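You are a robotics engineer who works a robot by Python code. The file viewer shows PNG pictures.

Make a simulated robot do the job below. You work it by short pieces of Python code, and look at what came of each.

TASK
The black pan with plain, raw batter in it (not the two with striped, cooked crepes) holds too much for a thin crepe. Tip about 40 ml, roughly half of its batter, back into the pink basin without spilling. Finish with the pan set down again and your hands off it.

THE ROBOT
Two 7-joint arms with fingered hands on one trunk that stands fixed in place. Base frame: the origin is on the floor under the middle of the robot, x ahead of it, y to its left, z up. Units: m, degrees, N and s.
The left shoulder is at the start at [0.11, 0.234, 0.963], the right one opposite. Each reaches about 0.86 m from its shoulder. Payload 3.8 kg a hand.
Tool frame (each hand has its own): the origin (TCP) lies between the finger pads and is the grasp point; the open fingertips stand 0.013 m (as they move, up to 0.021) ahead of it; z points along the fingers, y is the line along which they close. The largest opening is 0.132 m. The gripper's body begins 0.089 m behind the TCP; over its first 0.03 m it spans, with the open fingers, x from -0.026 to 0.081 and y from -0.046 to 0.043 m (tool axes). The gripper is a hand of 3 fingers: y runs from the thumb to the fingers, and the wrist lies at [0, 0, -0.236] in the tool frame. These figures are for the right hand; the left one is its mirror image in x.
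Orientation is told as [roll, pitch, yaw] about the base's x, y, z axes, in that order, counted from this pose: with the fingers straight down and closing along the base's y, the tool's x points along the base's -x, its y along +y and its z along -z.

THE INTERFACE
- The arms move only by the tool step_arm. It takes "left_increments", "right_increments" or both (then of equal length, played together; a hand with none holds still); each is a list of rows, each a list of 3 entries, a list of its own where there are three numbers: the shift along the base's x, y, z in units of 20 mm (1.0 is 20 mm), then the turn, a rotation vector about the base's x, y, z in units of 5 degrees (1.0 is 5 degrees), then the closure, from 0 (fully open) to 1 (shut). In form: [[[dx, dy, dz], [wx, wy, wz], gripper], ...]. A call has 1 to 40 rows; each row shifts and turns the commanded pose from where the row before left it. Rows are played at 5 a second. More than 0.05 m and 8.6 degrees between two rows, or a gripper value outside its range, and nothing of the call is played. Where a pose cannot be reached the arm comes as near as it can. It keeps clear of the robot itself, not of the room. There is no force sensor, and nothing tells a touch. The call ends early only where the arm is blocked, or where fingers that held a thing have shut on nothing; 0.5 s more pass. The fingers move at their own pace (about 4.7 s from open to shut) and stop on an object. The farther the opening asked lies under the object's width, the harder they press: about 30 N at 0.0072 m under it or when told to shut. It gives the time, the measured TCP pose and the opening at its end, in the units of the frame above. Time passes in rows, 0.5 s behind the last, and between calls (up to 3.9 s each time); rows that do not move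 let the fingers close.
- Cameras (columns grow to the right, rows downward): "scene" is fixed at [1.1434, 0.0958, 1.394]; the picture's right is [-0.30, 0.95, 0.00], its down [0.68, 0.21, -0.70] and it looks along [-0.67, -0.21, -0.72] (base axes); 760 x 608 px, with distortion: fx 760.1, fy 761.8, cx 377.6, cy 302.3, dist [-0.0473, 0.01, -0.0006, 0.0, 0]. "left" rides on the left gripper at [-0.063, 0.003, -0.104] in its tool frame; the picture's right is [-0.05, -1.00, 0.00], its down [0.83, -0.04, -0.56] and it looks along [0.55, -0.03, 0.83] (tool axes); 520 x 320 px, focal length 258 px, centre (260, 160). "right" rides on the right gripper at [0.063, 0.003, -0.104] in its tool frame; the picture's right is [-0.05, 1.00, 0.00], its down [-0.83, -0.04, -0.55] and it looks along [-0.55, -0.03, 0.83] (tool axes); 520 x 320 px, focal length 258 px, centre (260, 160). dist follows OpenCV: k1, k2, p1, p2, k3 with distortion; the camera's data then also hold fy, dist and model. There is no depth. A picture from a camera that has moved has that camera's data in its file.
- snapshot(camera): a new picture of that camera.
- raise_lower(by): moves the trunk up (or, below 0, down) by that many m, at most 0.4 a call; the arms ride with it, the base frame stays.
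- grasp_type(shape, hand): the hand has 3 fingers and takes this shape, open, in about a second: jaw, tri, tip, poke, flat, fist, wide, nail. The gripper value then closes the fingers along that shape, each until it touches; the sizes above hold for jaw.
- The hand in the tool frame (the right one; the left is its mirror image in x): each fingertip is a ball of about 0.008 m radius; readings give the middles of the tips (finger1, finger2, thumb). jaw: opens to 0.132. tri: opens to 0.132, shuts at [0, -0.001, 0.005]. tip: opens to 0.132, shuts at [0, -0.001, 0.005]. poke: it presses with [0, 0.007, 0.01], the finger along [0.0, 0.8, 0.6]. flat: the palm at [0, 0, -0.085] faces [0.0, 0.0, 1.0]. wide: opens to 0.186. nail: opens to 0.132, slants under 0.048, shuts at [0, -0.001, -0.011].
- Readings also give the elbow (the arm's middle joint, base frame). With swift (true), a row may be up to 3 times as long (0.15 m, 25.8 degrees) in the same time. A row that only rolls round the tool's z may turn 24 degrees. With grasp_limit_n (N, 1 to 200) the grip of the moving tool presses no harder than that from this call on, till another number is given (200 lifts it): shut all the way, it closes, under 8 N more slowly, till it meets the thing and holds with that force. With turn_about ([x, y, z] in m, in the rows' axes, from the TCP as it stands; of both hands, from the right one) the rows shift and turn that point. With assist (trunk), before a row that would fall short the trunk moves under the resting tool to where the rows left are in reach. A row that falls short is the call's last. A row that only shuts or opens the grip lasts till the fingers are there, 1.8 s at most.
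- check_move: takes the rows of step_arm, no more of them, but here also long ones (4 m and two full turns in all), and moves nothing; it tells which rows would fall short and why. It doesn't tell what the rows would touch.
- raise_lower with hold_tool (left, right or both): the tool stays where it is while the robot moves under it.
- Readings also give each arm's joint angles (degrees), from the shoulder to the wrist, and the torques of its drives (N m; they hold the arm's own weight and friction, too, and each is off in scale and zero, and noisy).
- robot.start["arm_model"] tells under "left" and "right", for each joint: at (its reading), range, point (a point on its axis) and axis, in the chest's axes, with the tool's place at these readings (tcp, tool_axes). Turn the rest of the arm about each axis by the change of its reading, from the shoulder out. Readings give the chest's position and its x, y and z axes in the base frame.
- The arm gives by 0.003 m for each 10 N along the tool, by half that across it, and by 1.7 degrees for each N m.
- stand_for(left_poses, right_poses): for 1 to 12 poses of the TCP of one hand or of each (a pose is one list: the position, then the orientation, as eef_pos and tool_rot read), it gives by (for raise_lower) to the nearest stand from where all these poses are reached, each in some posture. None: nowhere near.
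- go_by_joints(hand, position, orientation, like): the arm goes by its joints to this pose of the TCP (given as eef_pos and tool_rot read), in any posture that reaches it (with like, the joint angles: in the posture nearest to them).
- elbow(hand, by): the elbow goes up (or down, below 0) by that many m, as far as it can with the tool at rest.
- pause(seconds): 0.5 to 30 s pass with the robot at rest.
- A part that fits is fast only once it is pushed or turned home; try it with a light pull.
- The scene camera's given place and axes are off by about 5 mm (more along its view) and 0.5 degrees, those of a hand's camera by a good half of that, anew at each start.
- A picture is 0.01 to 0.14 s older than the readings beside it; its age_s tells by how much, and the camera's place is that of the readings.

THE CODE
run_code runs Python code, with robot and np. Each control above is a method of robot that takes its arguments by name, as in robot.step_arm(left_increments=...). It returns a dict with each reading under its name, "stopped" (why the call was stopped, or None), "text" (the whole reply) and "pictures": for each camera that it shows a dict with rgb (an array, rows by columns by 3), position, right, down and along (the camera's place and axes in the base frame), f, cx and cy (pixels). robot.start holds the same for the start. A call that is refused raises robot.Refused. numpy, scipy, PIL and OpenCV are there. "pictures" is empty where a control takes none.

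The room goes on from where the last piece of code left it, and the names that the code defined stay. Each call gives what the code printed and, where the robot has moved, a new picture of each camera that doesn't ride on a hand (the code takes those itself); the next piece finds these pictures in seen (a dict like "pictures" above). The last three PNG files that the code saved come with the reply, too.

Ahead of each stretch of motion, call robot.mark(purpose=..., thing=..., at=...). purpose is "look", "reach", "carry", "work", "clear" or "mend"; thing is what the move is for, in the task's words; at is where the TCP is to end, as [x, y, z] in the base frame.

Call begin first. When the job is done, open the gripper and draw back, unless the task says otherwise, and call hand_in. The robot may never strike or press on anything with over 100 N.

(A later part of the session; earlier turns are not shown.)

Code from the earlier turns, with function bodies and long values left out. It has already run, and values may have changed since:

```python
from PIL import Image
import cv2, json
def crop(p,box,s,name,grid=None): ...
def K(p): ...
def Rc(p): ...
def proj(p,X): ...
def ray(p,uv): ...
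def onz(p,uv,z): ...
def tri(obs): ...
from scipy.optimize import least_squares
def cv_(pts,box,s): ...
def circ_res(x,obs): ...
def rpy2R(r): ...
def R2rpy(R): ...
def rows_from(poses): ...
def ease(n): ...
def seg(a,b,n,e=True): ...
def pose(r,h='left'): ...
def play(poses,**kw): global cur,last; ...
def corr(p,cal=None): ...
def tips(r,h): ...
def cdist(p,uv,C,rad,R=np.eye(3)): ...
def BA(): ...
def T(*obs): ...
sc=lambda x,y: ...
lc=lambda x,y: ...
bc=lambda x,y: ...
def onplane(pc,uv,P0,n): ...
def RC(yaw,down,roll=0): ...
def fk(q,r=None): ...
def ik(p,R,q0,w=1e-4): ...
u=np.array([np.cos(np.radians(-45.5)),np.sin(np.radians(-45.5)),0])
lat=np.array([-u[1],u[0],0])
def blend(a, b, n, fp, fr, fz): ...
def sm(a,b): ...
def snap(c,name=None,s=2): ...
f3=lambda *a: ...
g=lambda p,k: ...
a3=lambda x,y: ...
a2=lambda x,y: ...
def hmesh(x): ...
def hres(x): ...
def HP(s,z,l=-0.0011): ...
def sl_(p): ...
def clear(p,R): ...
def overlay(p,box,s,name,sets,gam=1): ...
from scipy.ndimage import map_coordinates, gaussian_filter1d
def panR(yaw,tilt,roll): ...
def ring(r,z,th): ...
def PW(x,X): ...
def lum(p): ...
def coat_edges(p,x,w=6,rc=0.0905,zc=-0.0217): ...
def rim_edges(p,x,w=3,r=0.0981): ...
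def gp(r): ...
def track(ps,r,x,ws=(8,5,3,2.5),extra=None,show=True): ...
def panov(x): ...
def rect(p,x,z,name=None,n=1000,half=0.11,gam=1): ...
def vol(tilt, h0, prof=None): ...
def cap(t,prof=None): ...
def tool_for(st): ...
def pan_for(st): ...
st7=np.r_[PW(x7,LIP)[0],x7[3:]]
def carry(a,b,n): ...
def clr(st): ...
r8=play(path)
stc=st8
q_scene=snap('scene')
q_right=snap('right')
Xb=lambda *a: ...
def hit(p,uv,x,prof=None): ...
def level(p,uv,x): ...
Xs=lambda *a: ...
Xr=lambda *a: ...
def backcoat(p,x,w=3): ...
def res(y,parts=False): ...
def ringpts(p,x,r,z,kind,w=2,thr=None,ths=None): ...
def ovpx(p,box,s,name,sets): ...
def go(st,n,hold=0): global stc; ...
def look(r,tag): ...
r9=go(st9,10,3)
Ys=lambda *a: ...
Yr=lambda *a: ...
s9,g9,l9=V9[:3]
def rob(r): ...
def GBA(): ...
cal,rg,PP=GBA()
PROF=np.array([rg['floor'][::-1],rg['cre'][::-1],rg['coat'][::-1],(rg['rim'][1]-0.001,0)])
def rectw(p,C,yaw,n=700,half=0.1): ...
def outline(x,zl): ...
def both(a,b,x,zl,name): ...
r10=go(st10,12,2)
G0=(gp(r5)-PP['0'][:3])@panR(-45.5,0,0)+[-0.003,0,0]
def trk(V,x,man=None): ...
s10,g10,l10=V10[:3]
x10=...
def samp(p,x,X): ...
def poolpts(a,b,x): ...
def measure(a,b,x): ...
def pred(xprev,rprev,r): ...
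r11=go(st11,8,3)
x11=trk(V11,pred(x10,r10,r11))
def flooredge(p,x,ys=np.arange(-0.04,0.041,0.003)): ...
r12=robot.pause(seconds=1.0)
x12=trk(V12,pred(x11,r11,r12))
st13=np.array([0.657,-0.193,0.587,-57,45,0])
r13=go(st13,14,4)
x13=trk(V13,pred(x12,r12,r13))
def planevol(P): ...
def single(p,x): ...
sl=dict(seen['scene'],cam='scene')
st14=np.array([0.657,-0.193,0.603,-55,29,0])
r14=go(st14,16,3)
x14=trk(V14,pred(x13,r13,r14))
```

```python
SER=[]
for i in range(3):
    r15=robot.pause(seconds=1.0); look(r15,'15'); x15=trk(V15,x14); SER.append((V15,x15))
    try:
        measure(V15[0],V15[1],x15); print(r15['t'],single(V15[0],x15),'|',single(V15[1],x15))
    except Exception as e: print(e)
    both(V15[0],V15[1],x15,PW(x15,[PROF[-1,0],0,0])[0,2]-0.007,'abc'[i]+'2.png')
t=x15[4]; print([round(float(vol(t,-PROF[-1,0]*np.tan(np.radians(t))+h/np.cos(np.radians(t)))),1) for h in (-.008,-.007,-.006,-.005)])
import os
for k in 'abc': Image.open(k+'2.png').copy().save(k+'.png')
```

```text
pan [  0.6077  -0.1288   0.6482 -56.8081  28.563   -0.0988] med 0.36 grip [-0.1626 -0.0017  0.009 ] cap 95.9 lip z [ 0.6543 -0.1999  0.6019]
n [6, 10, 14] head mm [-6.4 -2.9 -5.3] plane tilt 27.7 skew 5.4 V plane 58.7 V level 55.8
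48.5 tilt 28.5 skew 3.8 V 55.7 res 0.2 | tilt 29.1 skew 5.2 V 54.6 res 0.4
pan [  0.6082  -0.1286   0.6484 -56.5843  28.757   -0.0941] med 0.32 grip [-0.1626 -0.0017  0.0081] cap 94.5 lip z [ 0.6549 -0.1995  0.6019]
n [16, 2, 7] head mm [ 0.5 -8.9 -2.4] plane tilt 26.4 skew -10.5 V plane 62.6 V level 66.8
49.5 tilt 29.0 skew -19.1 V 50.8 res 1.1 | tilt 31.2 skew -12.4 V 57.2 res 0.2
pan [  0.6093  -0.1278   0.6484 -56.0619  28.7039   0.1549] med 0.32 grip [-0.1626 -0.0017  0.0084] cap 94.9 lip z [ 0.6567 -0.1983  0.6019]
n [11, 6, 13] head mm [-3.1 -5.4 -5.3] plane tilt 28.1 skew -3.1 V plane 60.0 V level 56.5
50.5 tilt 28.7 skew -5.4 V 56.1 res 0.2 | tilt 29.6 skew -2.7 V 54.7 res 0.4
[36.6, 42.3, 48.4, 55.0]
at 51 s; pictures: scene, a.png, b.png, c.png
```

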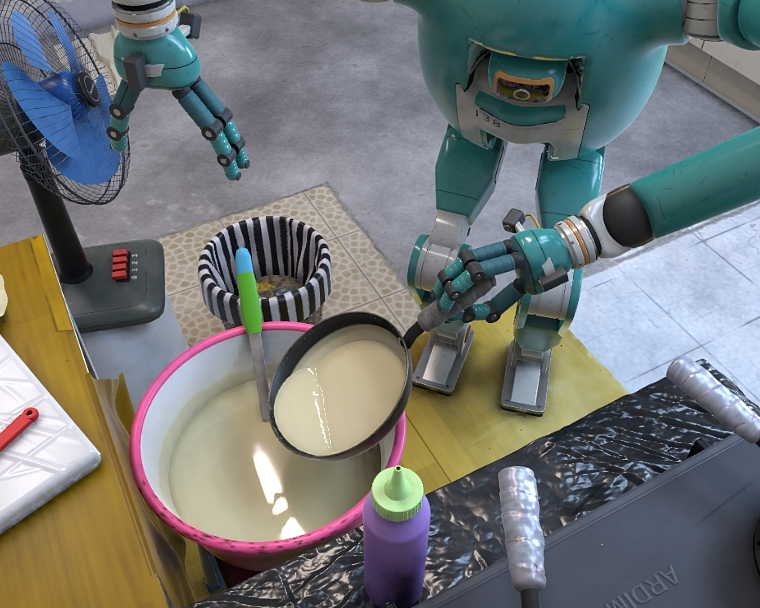

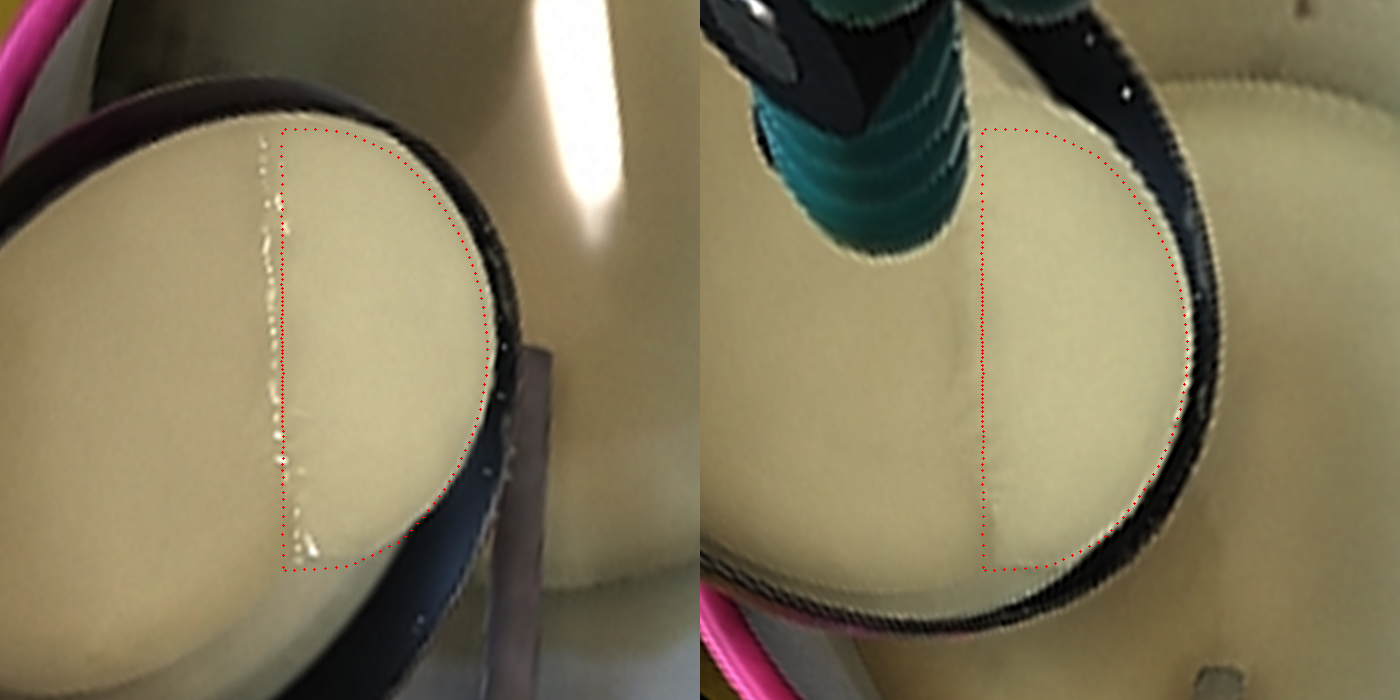

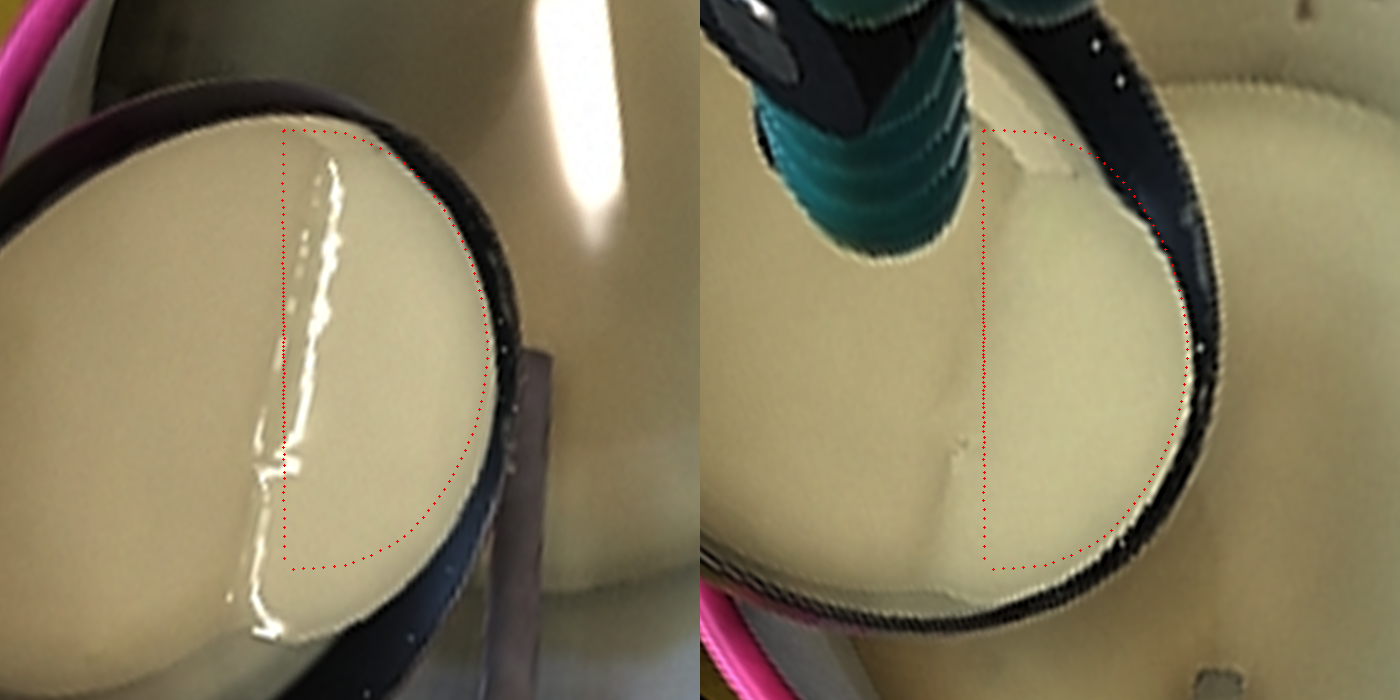

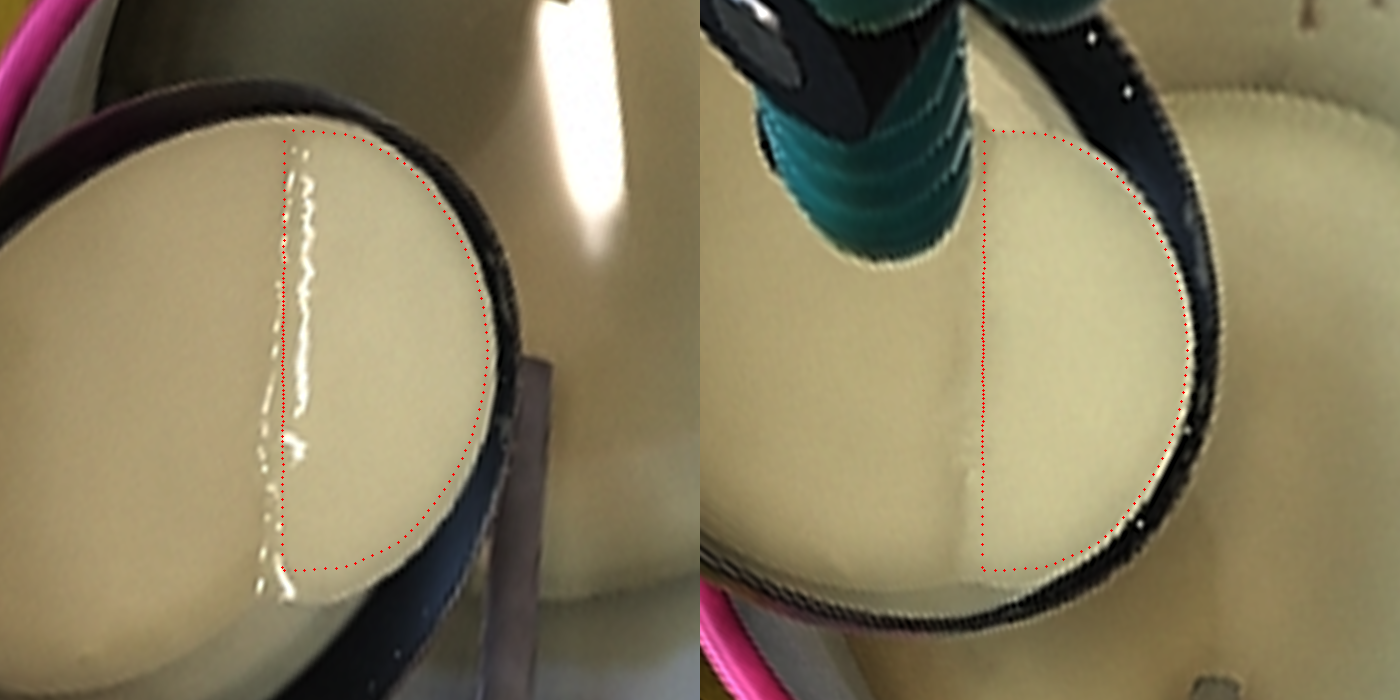

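```python
def sil_pts(p,x,ths,w=2.5):
    # outer dark->bright edge of the rim where it is the outline
    pc=corr(p); th=np.radians(ths); I=lum(p); q=proj(pc,PW(x,ring(0.0985,0,th))); qt=proj(pc,PW(x,ring(0.0985,0,th+.01))); c0=proj(pc,x[:3])[0]; out=[]
    for i in range(len(th)):
        t=qt[i]-q[i]; t/=np.linalg.norm(t); n=np.array([t[1],-t[0]]); n*=np.sign(n@(q[i]-c0)); s=np.arange(-w-3,w+3.01,0.125); P=q[i]+s[:,None]*n
        v=np.mean([map_coordinates(I,[P[:,1]+k*t[1],P[:,0]+k*t[0]],order=1,mode='nearest') for k in (-1,0,1)],0); d=gaussian_filter1d(v,5,order=1)*16; k=24+np.argmax(d[24:-24])
        if d[k]>30 and 24<k<len(s)-25: out.append(P[k])
    return np.array(out).reshape(-1,2)
def trk2(a,b,r,x):
    x=np.array(x,float)
    for w in (3,2):
        E=[]
        for p,so,fo in ((a,np.r_[np.arange(-170,-45,4.),np.arange(6,44,2.)],np.arange(200,262,4.)),(b,np.arange(-56,62,3.),np.arange(125,200,4.))):
            pc=corr(p)
            E+=[(pc,backcoat(p,x,w),rg['coat']),(pc,ringpts(p,x,rg['rim'][1],0,'ridge',w,12,np.arange(110,180,4.) if p is a else np.arange(110,260,4.)),rg['rim']),(pc,sil_pts(p,x,so,w),(0,0.0988)),(pc,ringpts(p,x,rg['floor'][1],rg['floor'][0],'edge',w,4,fo),rg['floor'])]
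        def res(x):
            R=panR(*x[3:]); o=[((gp(r)-x[:3])@R-G0)/[0.003,0.0005,0.001]]
            for pc,uv,k in E:
                if len(uv): o.append(cdist(pc,uv,x[:3]+k[0]*R[:,2],k[1],R)/0.5)
            return np.concatenate(o)
        ft=least_squares(res,x,x_scale=[.001]*3+[1]*3,loss='soft_l1'); x=ft.x
    return x,np.median(abs(ft.fun))*0.5
ALL=[('8',q_scene,q_right,r8,PP['8']),('9',s9,g9,r9,PP['9']),('10',s10,g10,r10,x10),('11',V11[0],V11[1],r11,x11),('12',V12[0],V12[1],r12,x12),('13',V13[0],V13[1],r13,x13),('13b',sl,V13[1],r13,x13),('14',V14[0],V14[1],r14,x14)]+[('15',V[0],V[1],V[3],x) for V,x in SER]
XX=[]
for n,a,b,r,x in ALL:
    x,e=trk2(a,b,r,x); XX.append(x); print(n,x.round(4),round(e,2),'\n    ',single(a,x),'|',single(b,x))
def rectp(p,x,z,n=500):
    a=np.linspace(-0.105,0.105,n); X,Y=np.meshgrid(a,-a); q=proj(corr(p),PW(x,np.c_[X.ravel(),Y.ravel(),np.full(n*n,z)])).reshape(n,n,2).astype(np.float32)
    im=cv2.remap(g(p,1.8)['rgb'],q[...,0],q[...,1],cv2.INTER_CUBIC).copy()
    for v in (0.02,0.03,0.04,0.05,0.06): im[240:260,int((v+0.105)/0.21*n)]=(255,0,0)
    return im
Image.fromarray(np.vstack([np.hstack([rectp(ALL[i][c],XX[i],-0.0374) for i in (1,4,10)]) for c in (1,2)])).save('a.png')
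```

```text
8 [  0.6031  -0.1172   0.6616 -55.1985  19.5073   0.6225] 0.38 
     tilt 19.1 skew -12.6 V 88.2 res 0.3 | tilt 19.6 skew -6.7 V 91.2 res 0.3
9 [  0.6072  -0.1262   0.6467 -56.1278  27.6206   0.1061] 0.27 
     tilt 29.1 skew -7.3 V 87.5 res 0.1 | tilt 29.6 skew -4.5 V 80.4 res 0.3
10 [  0.6113  -0.1359   0.6484 -56.8409  34.6843   0.0825] 0.32 
     tilt 34.0 skew 3.4 V 82.3 res 0.3 | tilt 32.3 skew 4.3 V 78.8 res 0.2
11 [  0.6163  -0.14     0.6513 -56.2743  37.0865   0.3595] 0.5 
     tilt 37.8 skew 8.5 V 64.0 res 0.3 | tilt 37.2 skew -9.7 V 65.3 res 0.3
12 [  0.6164  -0.1405   0.6523 -56.4928  37.2692  -0.1241] 0.37 
     tilt 37.4 skew 2.6 V 64.8 res 0.4 | tilt 36.4 skew 4.2 V 62.2 res 0.4
13 [  0.6216  -0.1455   0.6584 -59.2014  42.1835  -0.9232] 0.37 
     tilt 36.0 skew -19.6 V 34.2 res 3.4 | tilt 41.6 skew 14.1 V 50.3 res 0.6
13b [  0.6226  -0.1444   0.657  -58.5214  41.8151  -0.1508] 0.37 
     tilt 42.7 skew 12.2 V 48.2 res 0.2 | tilt 40.7 skew 13.3 V 49.6 res 0.4
14 [  0.611   -0.1275   0.6486 -55.4914  28.1018   0.7163] 0.36 
     tilt 28.9 skew 16.4 V 58.9 res 0.1 | tilt 27.6 skew 20.8 V 51.6 res 0.6
15 [  0.6084  -0.1286   0.6479 -56.5557  28.564    0.1764] 0.34 
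     tilt 28.5 skew 3.2 V 56.7 res 0.1 | tilt 28.6 skew 4.6 V 54.0 res 0.3
15 [  0.6088  -0.1285   0.6483 -56.3579  28.646    0.2203] 0.3 
     tilt 34.4 skew -13.9 V 42.1 res 0.8 | tilt 30.7 skew -12.7 V 55.6 res 0.2
15 [  0.61    -0.1276   0.6482 -55.8135  28.6305   0.4328] 0.33 
     tilt 28.5 skew -6.4 V 56.6 res 0.2 | tilt 29.1 skew -4.2 V 55.4 res 0.3
at 51 s; pictures: a.png
```

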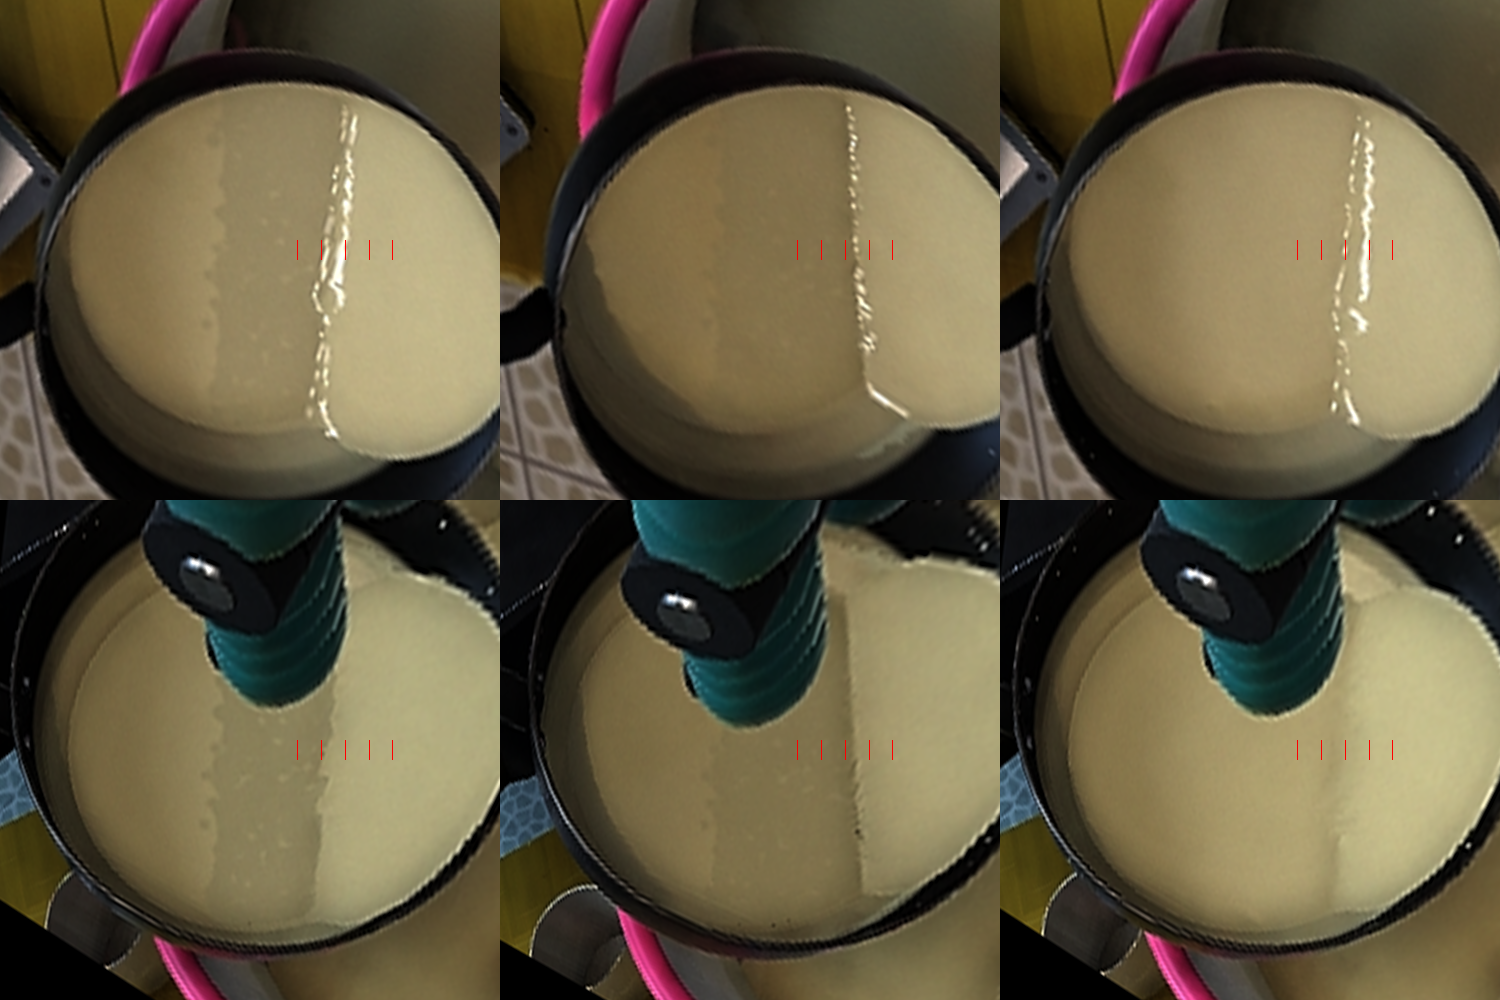

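```python
st16=np.array([0.657,-0.191,0.585,-59,48.5,0])
txt=robot.check_move(left_increments=rows_from([tool_for(stc+(st16-stc)*s) for s in np.linspace(0,1.15,24)]))['text'].split('\n')[0]; print(txt)
for t in (44,45,46,47): print(t,[round(float(vol(t,-PROF[-1,0]*np.tan(np.radians(t))+h/np.cos(np.radians(t)))),1) for h in (0,0.0024,0.0028)])
if txt.startswith('every'):
    robot.mark(purpose='work',thing='tip batter from the black pan into the pink basin',at=list(map(float,tool_for(st16)[0])))
    r16=go(st16,26,2); look(r16,'16')
    xp=pred(x13,r13,r16); x16=trk(V16,xp); x16,e=trk2(V16[0],V16[1],r16,x16); print(x16,e); print(single(V16[0],x16),'|',single(V16[1],x16))
    both(V16[0],V16[1],x16,PW(x16,[PROF[-1,0],0,0])[0,2]+0.0024,'b.png'); Image.fromarray(V16[2]['rgb']).resize((1040,640)).save('c.png')
```

```text
every row is in reach
44 [29.6, 41.4, 43.5]
45 [27.2, 38.6, 40.6]
46 [25.0, 35.9, 37.8]
47 [22.9, 33.3, 35.2]
clear [0.027 0.106 0.571]
None t 56.2 [0.5721, -0.0521, 0.7892] [51.1, -0.1, -149.8] gap 0.0192 cmd [ 0.571  -0.0519  0.7878] [  51.2    0.1 -149.7]
 q [159.8, 46.9, -138.4, 112.3, 151.1, 10.8, -26.4] tau [15.69, 4.48, 5.8, -4.25, -0.11, 1.69, -0.06] elbow [0.3725, 0.2891, 1.1481] tips [[-0.0124, 0.0113, 0.0056], [0.0129, 0.0133, 0.0054], [0.0002, -0.0207, 0.0033]] chest [0.0631, 0.0002, 0.9613]
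pan [  0.6262  -0.143    0.6571 -60.3685  45.5317   0.6613] med 0.35 grip [-0.1635 -0.0017  0.0134] cap 26.0 lip z [ 0.6598 -0.202   0.588 ]
[  0.62615834  -0.14204752   0.65516344 -60.10038596  45.96112921   0.23217314] 0.4783259294550244
tilt 46.5 skew 13.0 V 39.9 res 0.1 | tilt 48.3 skew -14.3 V 43.4 res 0.3
at 57 s; pictures: scene, a.png, b.png, c.png
```

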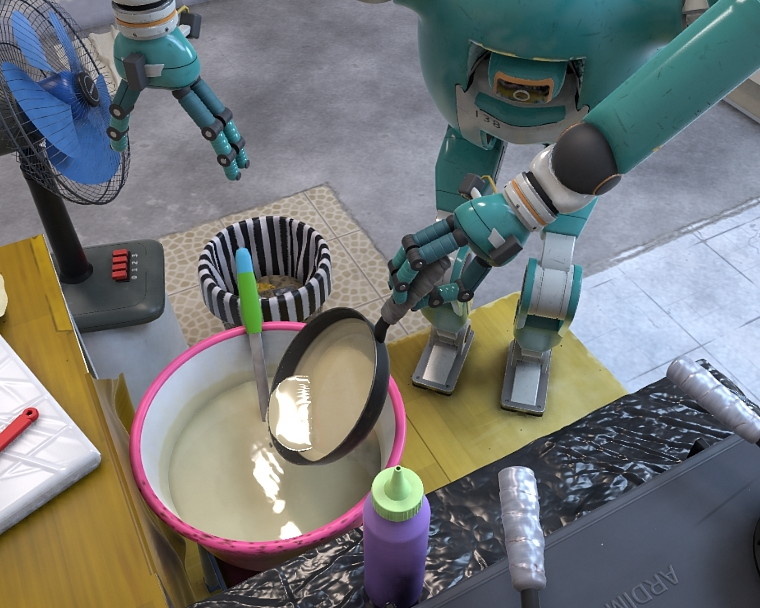

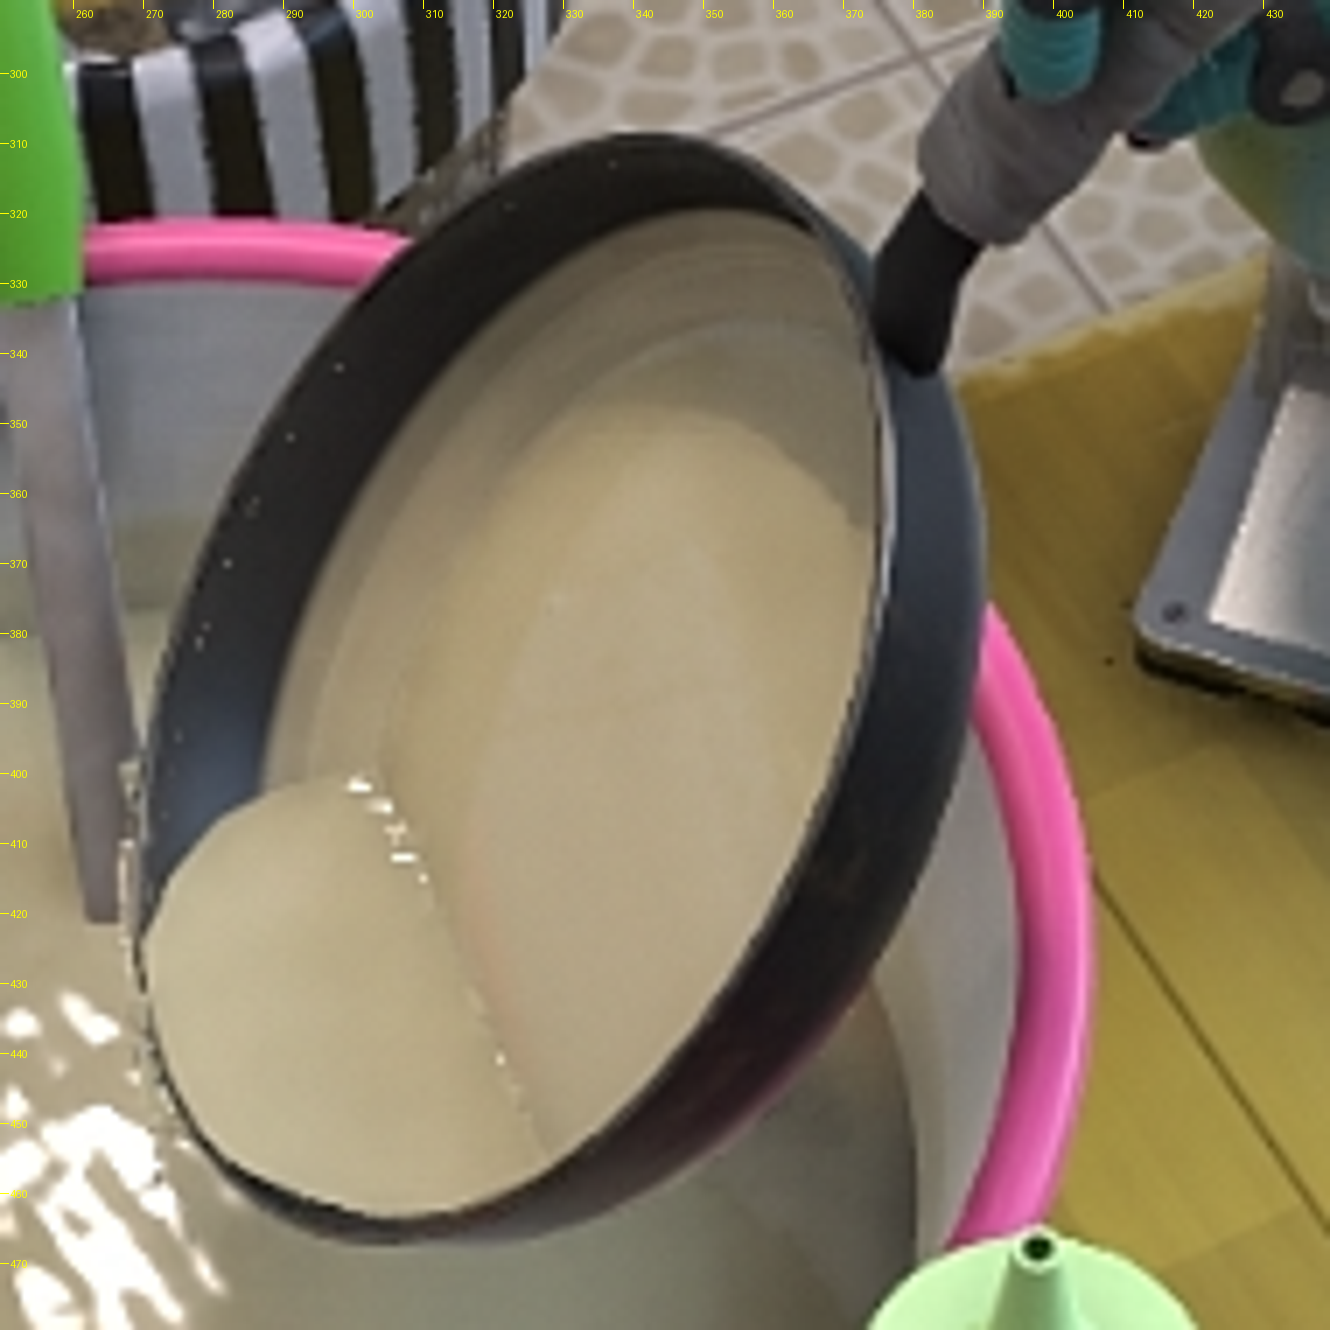

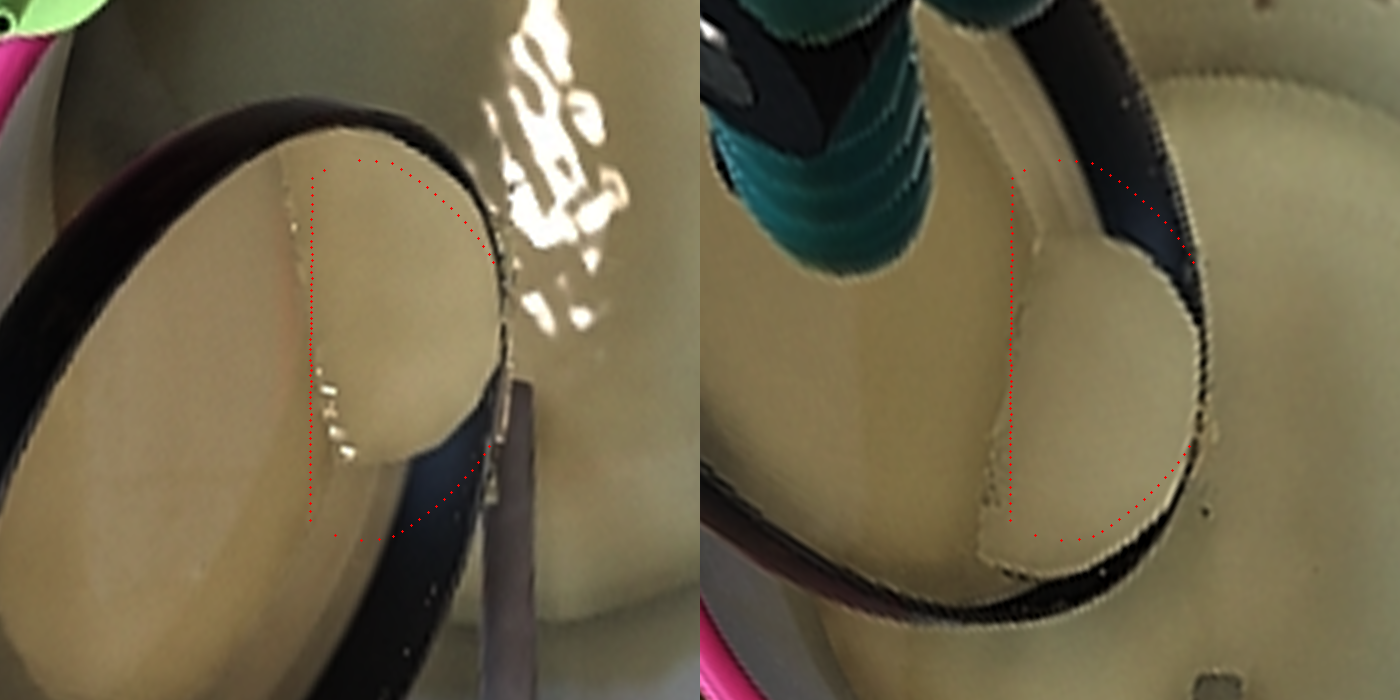

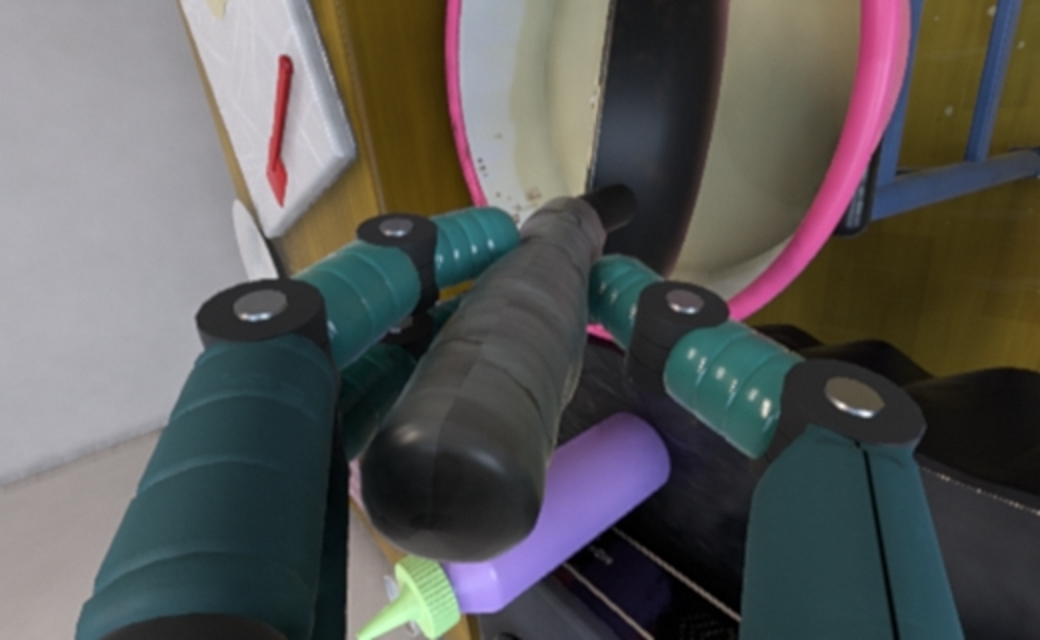

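```python
def rd(tag,r,x,n=1):
    vs=[]
    for i in range(n):
        a,b=snap('scene'),snap('right'); x,e=trk2(a,b,r,x); 
        for p in (a,b):
            try: print(tag,x[3:].round(1),p['cam'],single(p,x))
            except Exception as ex: print('fail',ex)
    return a,b,x
r17=robot.pause(seconds=1.2); a17,b17,x17=rd('17',r17,x16,2); print(r17['t'])
both(a17,b17,x17,PW(x17,[PROF[-1,0],0,0])[0,2]+0.0024,'b.png')
```

```text
17 [-59.9  46.3   0. ] scene tilt 46.9 skew 4.6 V 36.0 res 0.5
17 [-59.9  46.3   0. ] right tilt 44.5 skew 4.1 V 35.2 res 0.3
17 [-59.9  46.3  -0. ] scene tilt 46.8 skew 4.4 V 35.7 res 0.4
17 [-59.9  46.3  -0. ] right tilt 44.5 skew 4.2 V 35.2 res 0.3
59.9
at 60 s; pictures: scene, b.png
```

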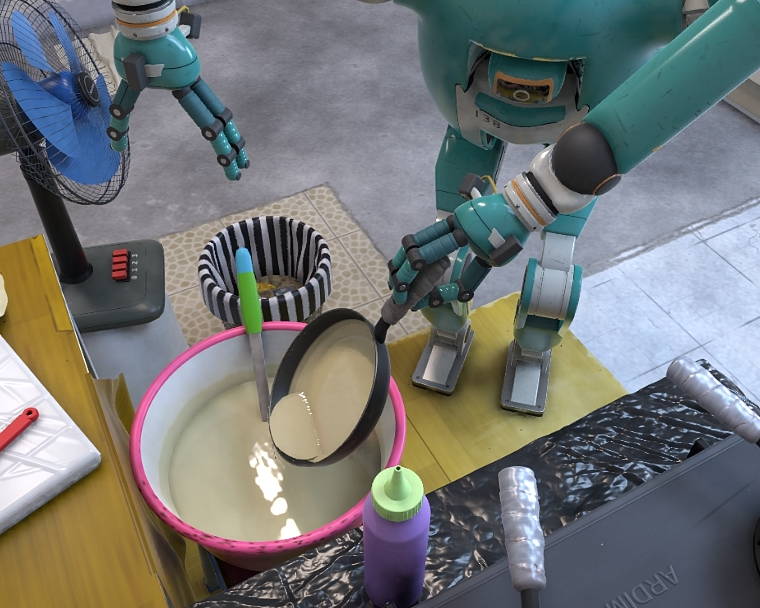

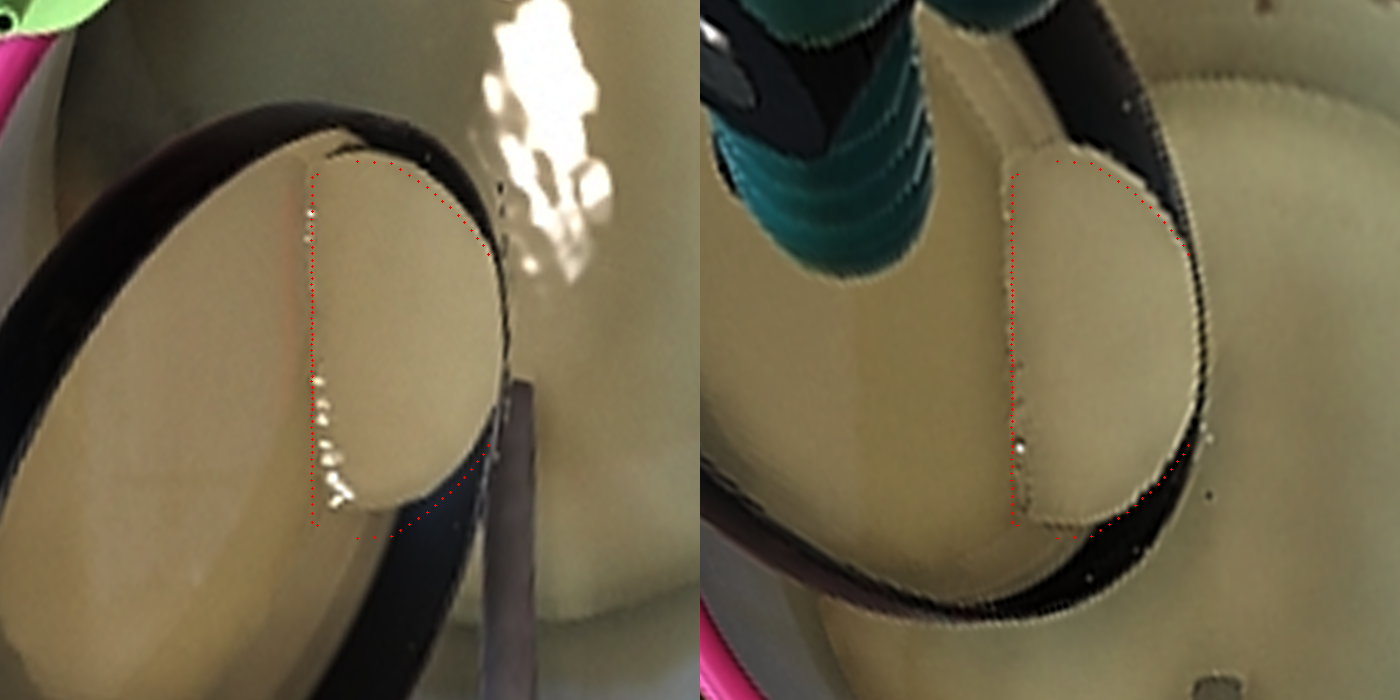

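```python
st18=np.array([0.657,-0.193,0.604,-55,28,0])
robot.mark(purpose='work',thing='tip batter from the black pan into the pink basin',at=list(map(float,tool_for(st18)[0])))
r18=go(st18,20,3); look(r18,'18'); x18=trk(V18,pred(x15,r15,r18)); x18,e=trk2(V18[0],V18[1],r18,x18); print(x18)
Image.fromarray(V18[2]['rgb']).resize((1040,640)).save('c.png')
both(V18[0],V18[1],x18,PW(x18,[PROF[-1,0],0,0])[0,2]-0.0075,'b.png'); t=x18[4]; print(vol(t,-PROF[-1,0]*np.tan(np.radians(t))-0.0075/np.cos(np.radians(t))))
for p in V18[:2]:
    try: print(flooredge(p,x18),single(p,x18))
    except Exception as ex: print('fail',ex)
```

```text
clear [0.026 0.106 0.571]
None t 64.5 [0.5272, -0.0092, 0.7376] [71.7, 0.4, -145.6] gap 0.0191 cmd [ 0.5267 -0.0106  0.7367] [  71.7    0.3 -145.7]
 q [134.1, 60.7, -130.2, 126.7, 138.0, 42.5, -42.7] tau [13.95, 3.21, 7.08, -0.81, -1.07, 1.65, 0.05] elbow [0.3884, 0.3818, 1.0273] tips [[-0.0125, 0.0116, 0.0045], [0.0129, 0.0133, 0.0054], [0.0002, -0.0207, 0.0033]] chest [0.063, 0.0007, 0.9574]
pan [  0.6085  -0.1245   0.6463 -55.6376  28.5404   0.3761] med 0.35 grip [-0.1627 -0.0017  0.0095] cap 96.1 lip z [ 0.6565 -0.1947  0.6001]
[  0.60901292  -0.12407131   0.64544765 -55.38316742  28.96436092   0.46900462]
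38.368755140637745
(np.float64(43.0), 3.0, 43.0) tilt 28.4 skew -2.9 V 41.8 res 0.1
(np.float64(45.1), -1.1, 37.2) tilt 29.0 skew 1.0 V 37.2 res 0.2
at 65 s; pictures: scene, a.png, c.png, b.png
```

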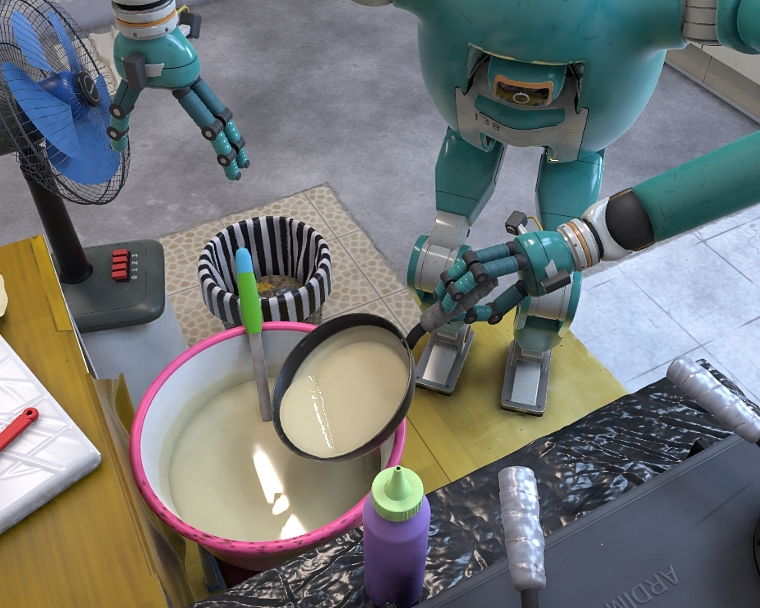

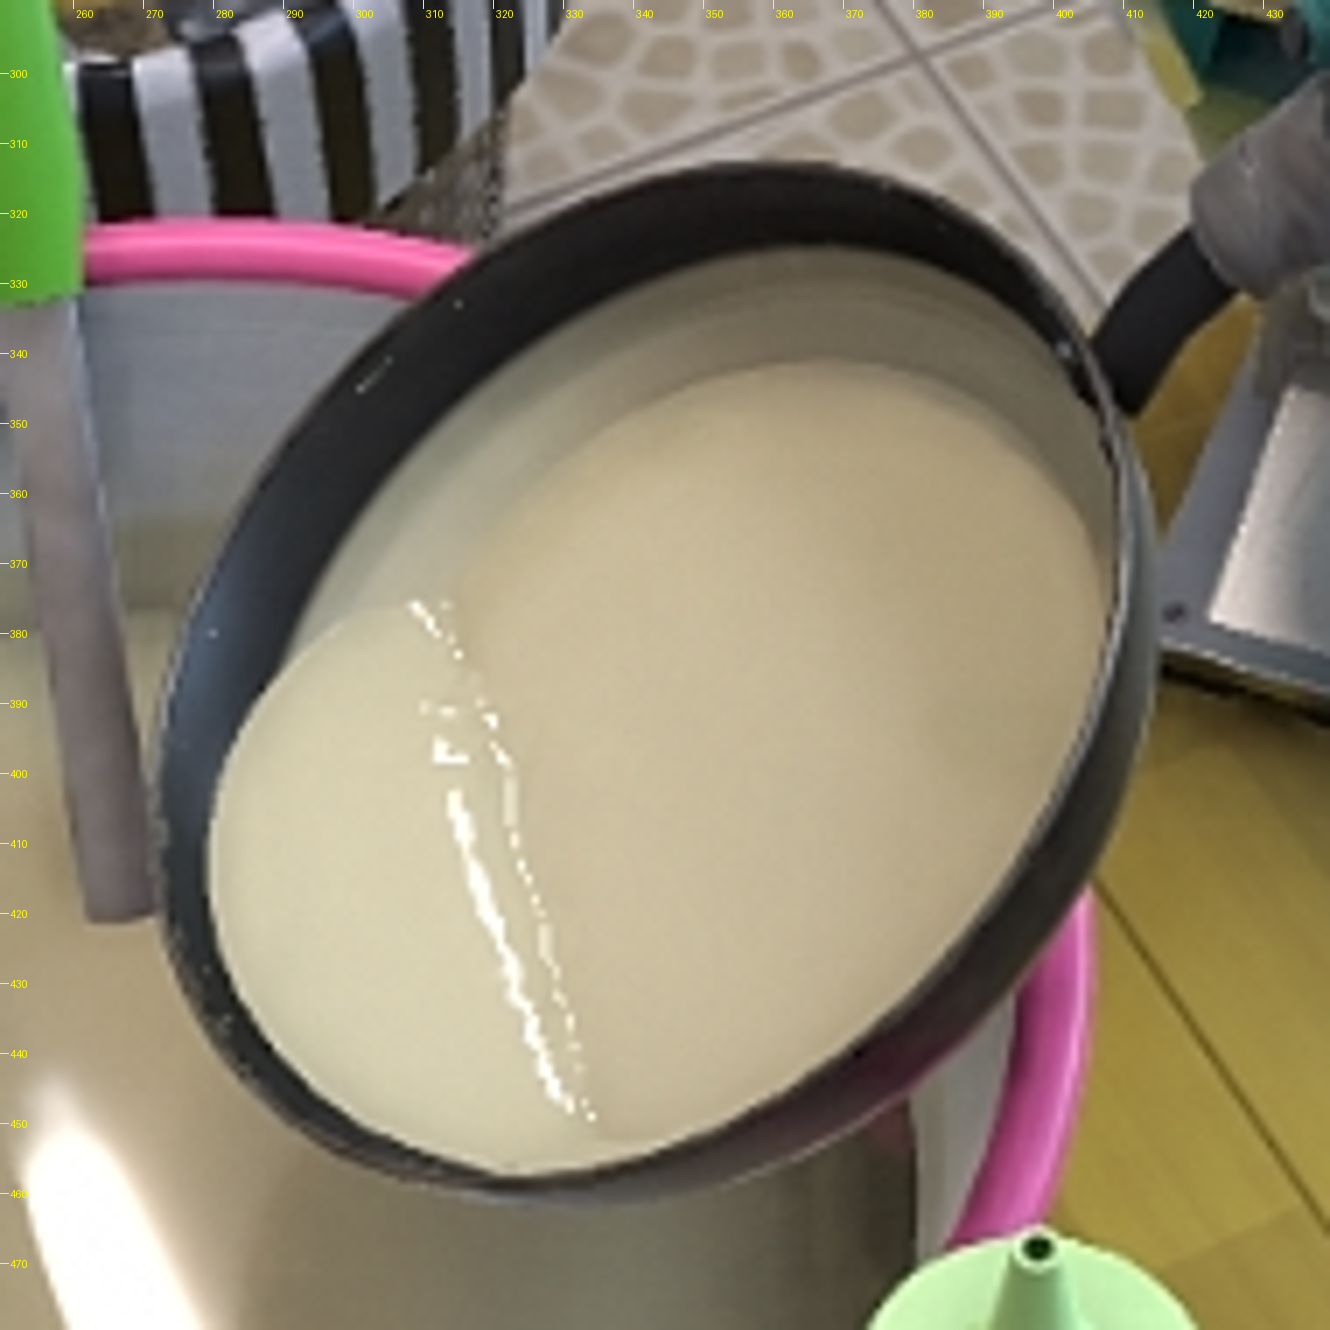

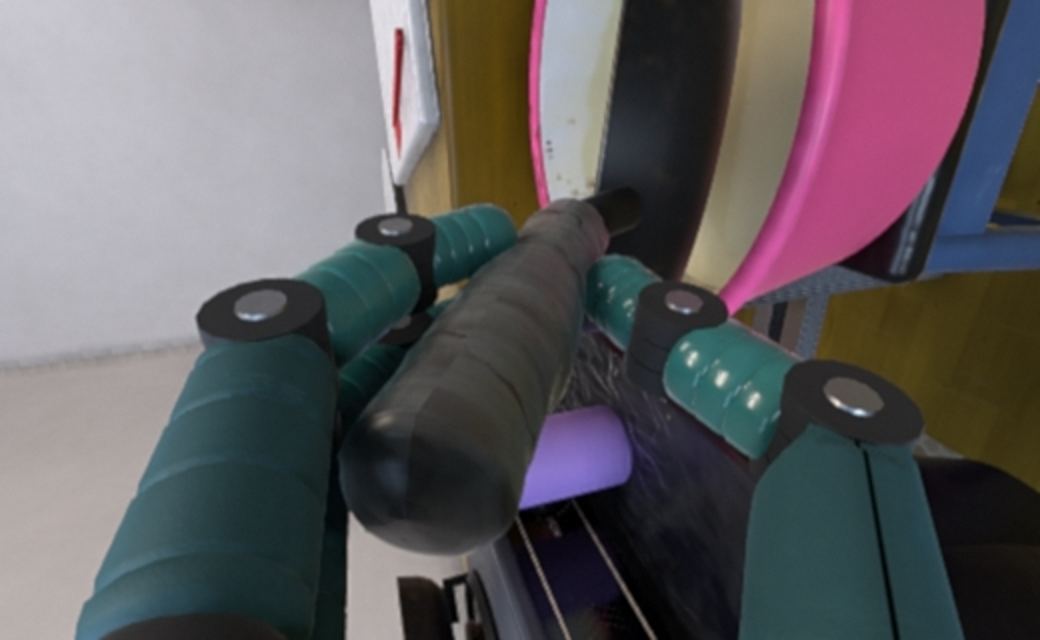

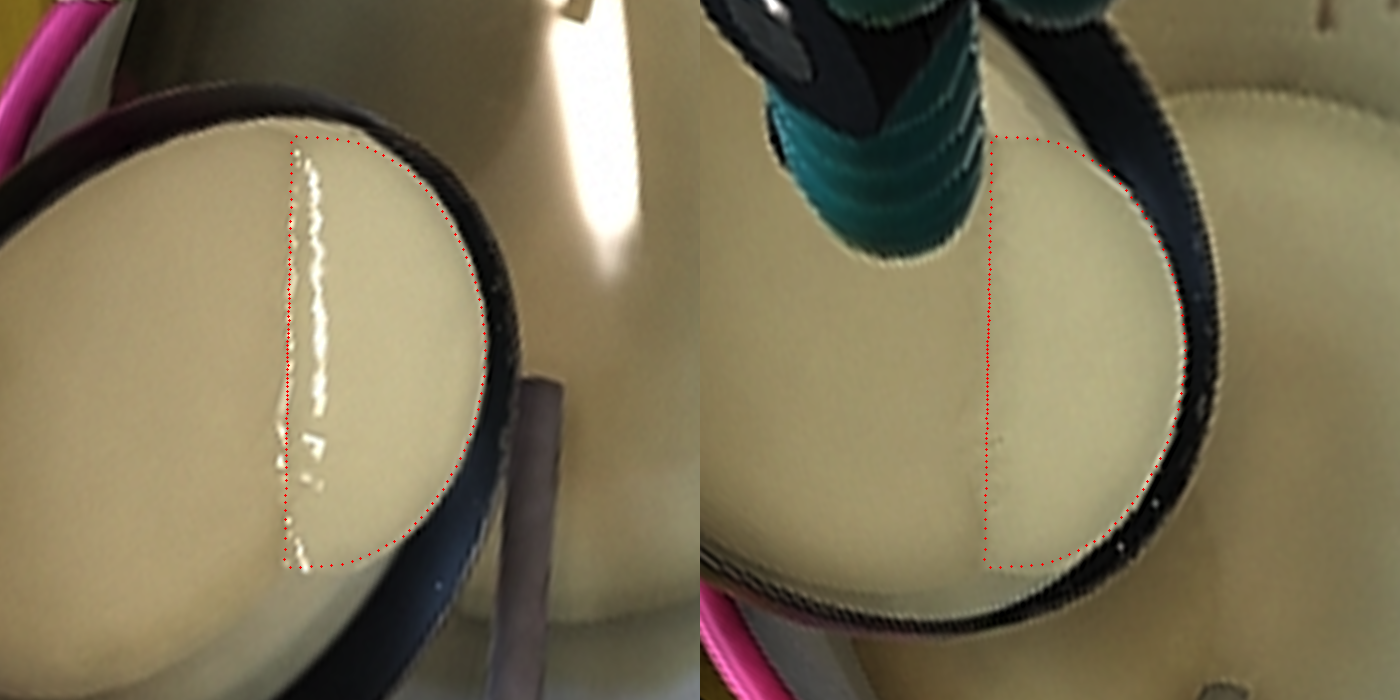

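```python
st19=st7.copy(); st19[:3]+=-u*0.005+[0,0,0.012]; st19[4]=5.0; st19[5]=0
def back(a,b,n):
    out=[]
    for t in np.linspace(0,1,n+1):
        s=sm(0.12,1)(t); st=a+(b-a)*s
        st[:2]+=-lat[:2]*0.015*np.sin(np.pi*s)
        st[2]=a[2]+(0.676-a[2])*sm(0,0.5)(t)+(b[2]-0.676)*sm(0.68,1)(t)
        st[4]=a[4]+(b[4]-a[4])*sm(0,0.58)(t); out.append(st)
    return out
sts=back(stc,st19,32)
for st in sts[::2]: print(st.round(3),clr(st),np.round(sl_(tool_for(st)[0]),3))
path=[tool_for(s) for s in sts]
txt=robot.check_move(left_increments=rows_from(path))['text'].split('\n')[0]; print(txt)
mc=np.min([clr(s)[:2] for s in sts]); print(mc)
if txt.startswith('every') and mc>0.02:
    robot.mark(purpose='carry',thing='black pan with raw batter',at=list(map(float,path[-1][0])))
    r19=play(path); stc=st19
    a19,b19,c19=snap('scene'),snap('right'),snap('left','a.png',2)
    x19=track([a19,c19,b19],r19,pred(x18,r18,r19)+[0,0,-0.002,0,1,0])
    overlay(a19,(390,300,760,600),4,'b.png',panov(x19))
```

```text
[  0.657  -0.193   0.604 -55.     28.      0.   ] [0.026 0.111 0.578] [ 0.032 -0.177  0.737]
[  0.657  -0.193   0.607 -55.     27.256   0.   ] [0.027 0.111 0.58 ] [ 0.034 -0.177  0.737]
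[  0.657  -0.193   0.615 -54.999  25.256   0.   ] [0.031 0.111 0.587] [ 0.038 -0.176  0.737]
[  0.658  -0.19    0.627 -54.834  22.343   0.   ] [0.034 0.109 0.597] [ 0.045 -0.173  0.737]
[  0.66   -0.182   0.64  -54.414  18.864   0.   ] [0.037 0.104 0.608] [ 0.056 -0.167  0.735]
[  0.663  -0.17    0.653 -53.782  15.164   0.   ] [0.039 0.097 0.62 ] [ 0.068 -0.158  0.733]
[  0.668  -0.155   0.665 -52.981  11.589   0.   ] [0.042 0.088 0.629] [ 0.081 -0.147  0.729]
[  0.674  -0.136   0.673 -52.053   8.483   0.   ] [0.043 0.078 0.636] [ 0.094 -0.134  0.723]
[  0.681  -0.115   0.676 -51.042   6.192   0.   ] [0.042 0.067 0.638] [ 0.106 -0.118  0.716]
[  0.689  -0.093   0.676 -49.99    5.062   0.   ] [0.039 0.056 0.638] [ 0.117 -0.101  0.711]
[  0.699  -0.069   0.676 -48.94    5.      0.   ] [0.039 0.046 0.638] [ 0.128 -0.082  0.711]
[  0.709  -0.045   0.676 -47.934   5.      0.   ] [0.039 0.038 0.638] [ 0.138 -0.062  0.711]
[  0.719  -0.022   0.674 -47.015   5.      0.   ] [0.039 0.034 0.636] [ 0.147 -0.044  0.709]
[  0.728  -0.002   0.67  -46.226   5.      0.   ] [0.043 0.032 0.632] [ 0.155 -0.027  0.704]
[  0.735   0.013   0.665 -45.609   5.      0.   ] [0.049 0.032 0.627] [ 0.161 -0.013  0.7  ]
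[  0.74    0.023   0.661 -45.208   5.      0.   ] [0.053 0.033 0.623] [ 0.165 -0.005  0.696]
[  0.742   0.027   0.66  -45.065   5.      0.   ] [0.054 0.034 0.622] [ 0.166 -0.002  0.694]
every row is in reach
0.026
None t 71.2 [0.5581, 0.2087, 0.6943] [94.9, 0.4, -135.7] gap 0.0196 cmd [0.5579 0.2083 0.6942] [  94.7    0.5 -135.5]
 q [99.2, 80.8, -120.1, 105.7, 83.9, 63.6, -9.9] tau [10.98, 7.57, 6.34, 0.59, -0.4, 2.44, -0.01] elbow [0.301, 0.494, 0.9327] tips [[-0.0125, 0.0116, 0.0045], [0.0128, 0.0141, 0.0041], [0.0002, -0.0207, 0.0033]] chest [0.0633, 0.0008, 0.9571]
pan [0.6739 0.0944 0.663 ] [-45.27   6.27   0.74] med res 0.74 [(64, 99), (0, 21), (3, 26)] grip pt [-0.1606 -0.0015  0.0102]
 tool pitch rel. pan -11.18 lowest 0.6165
at 71 s; pictures: scene, a.png, b.png
```

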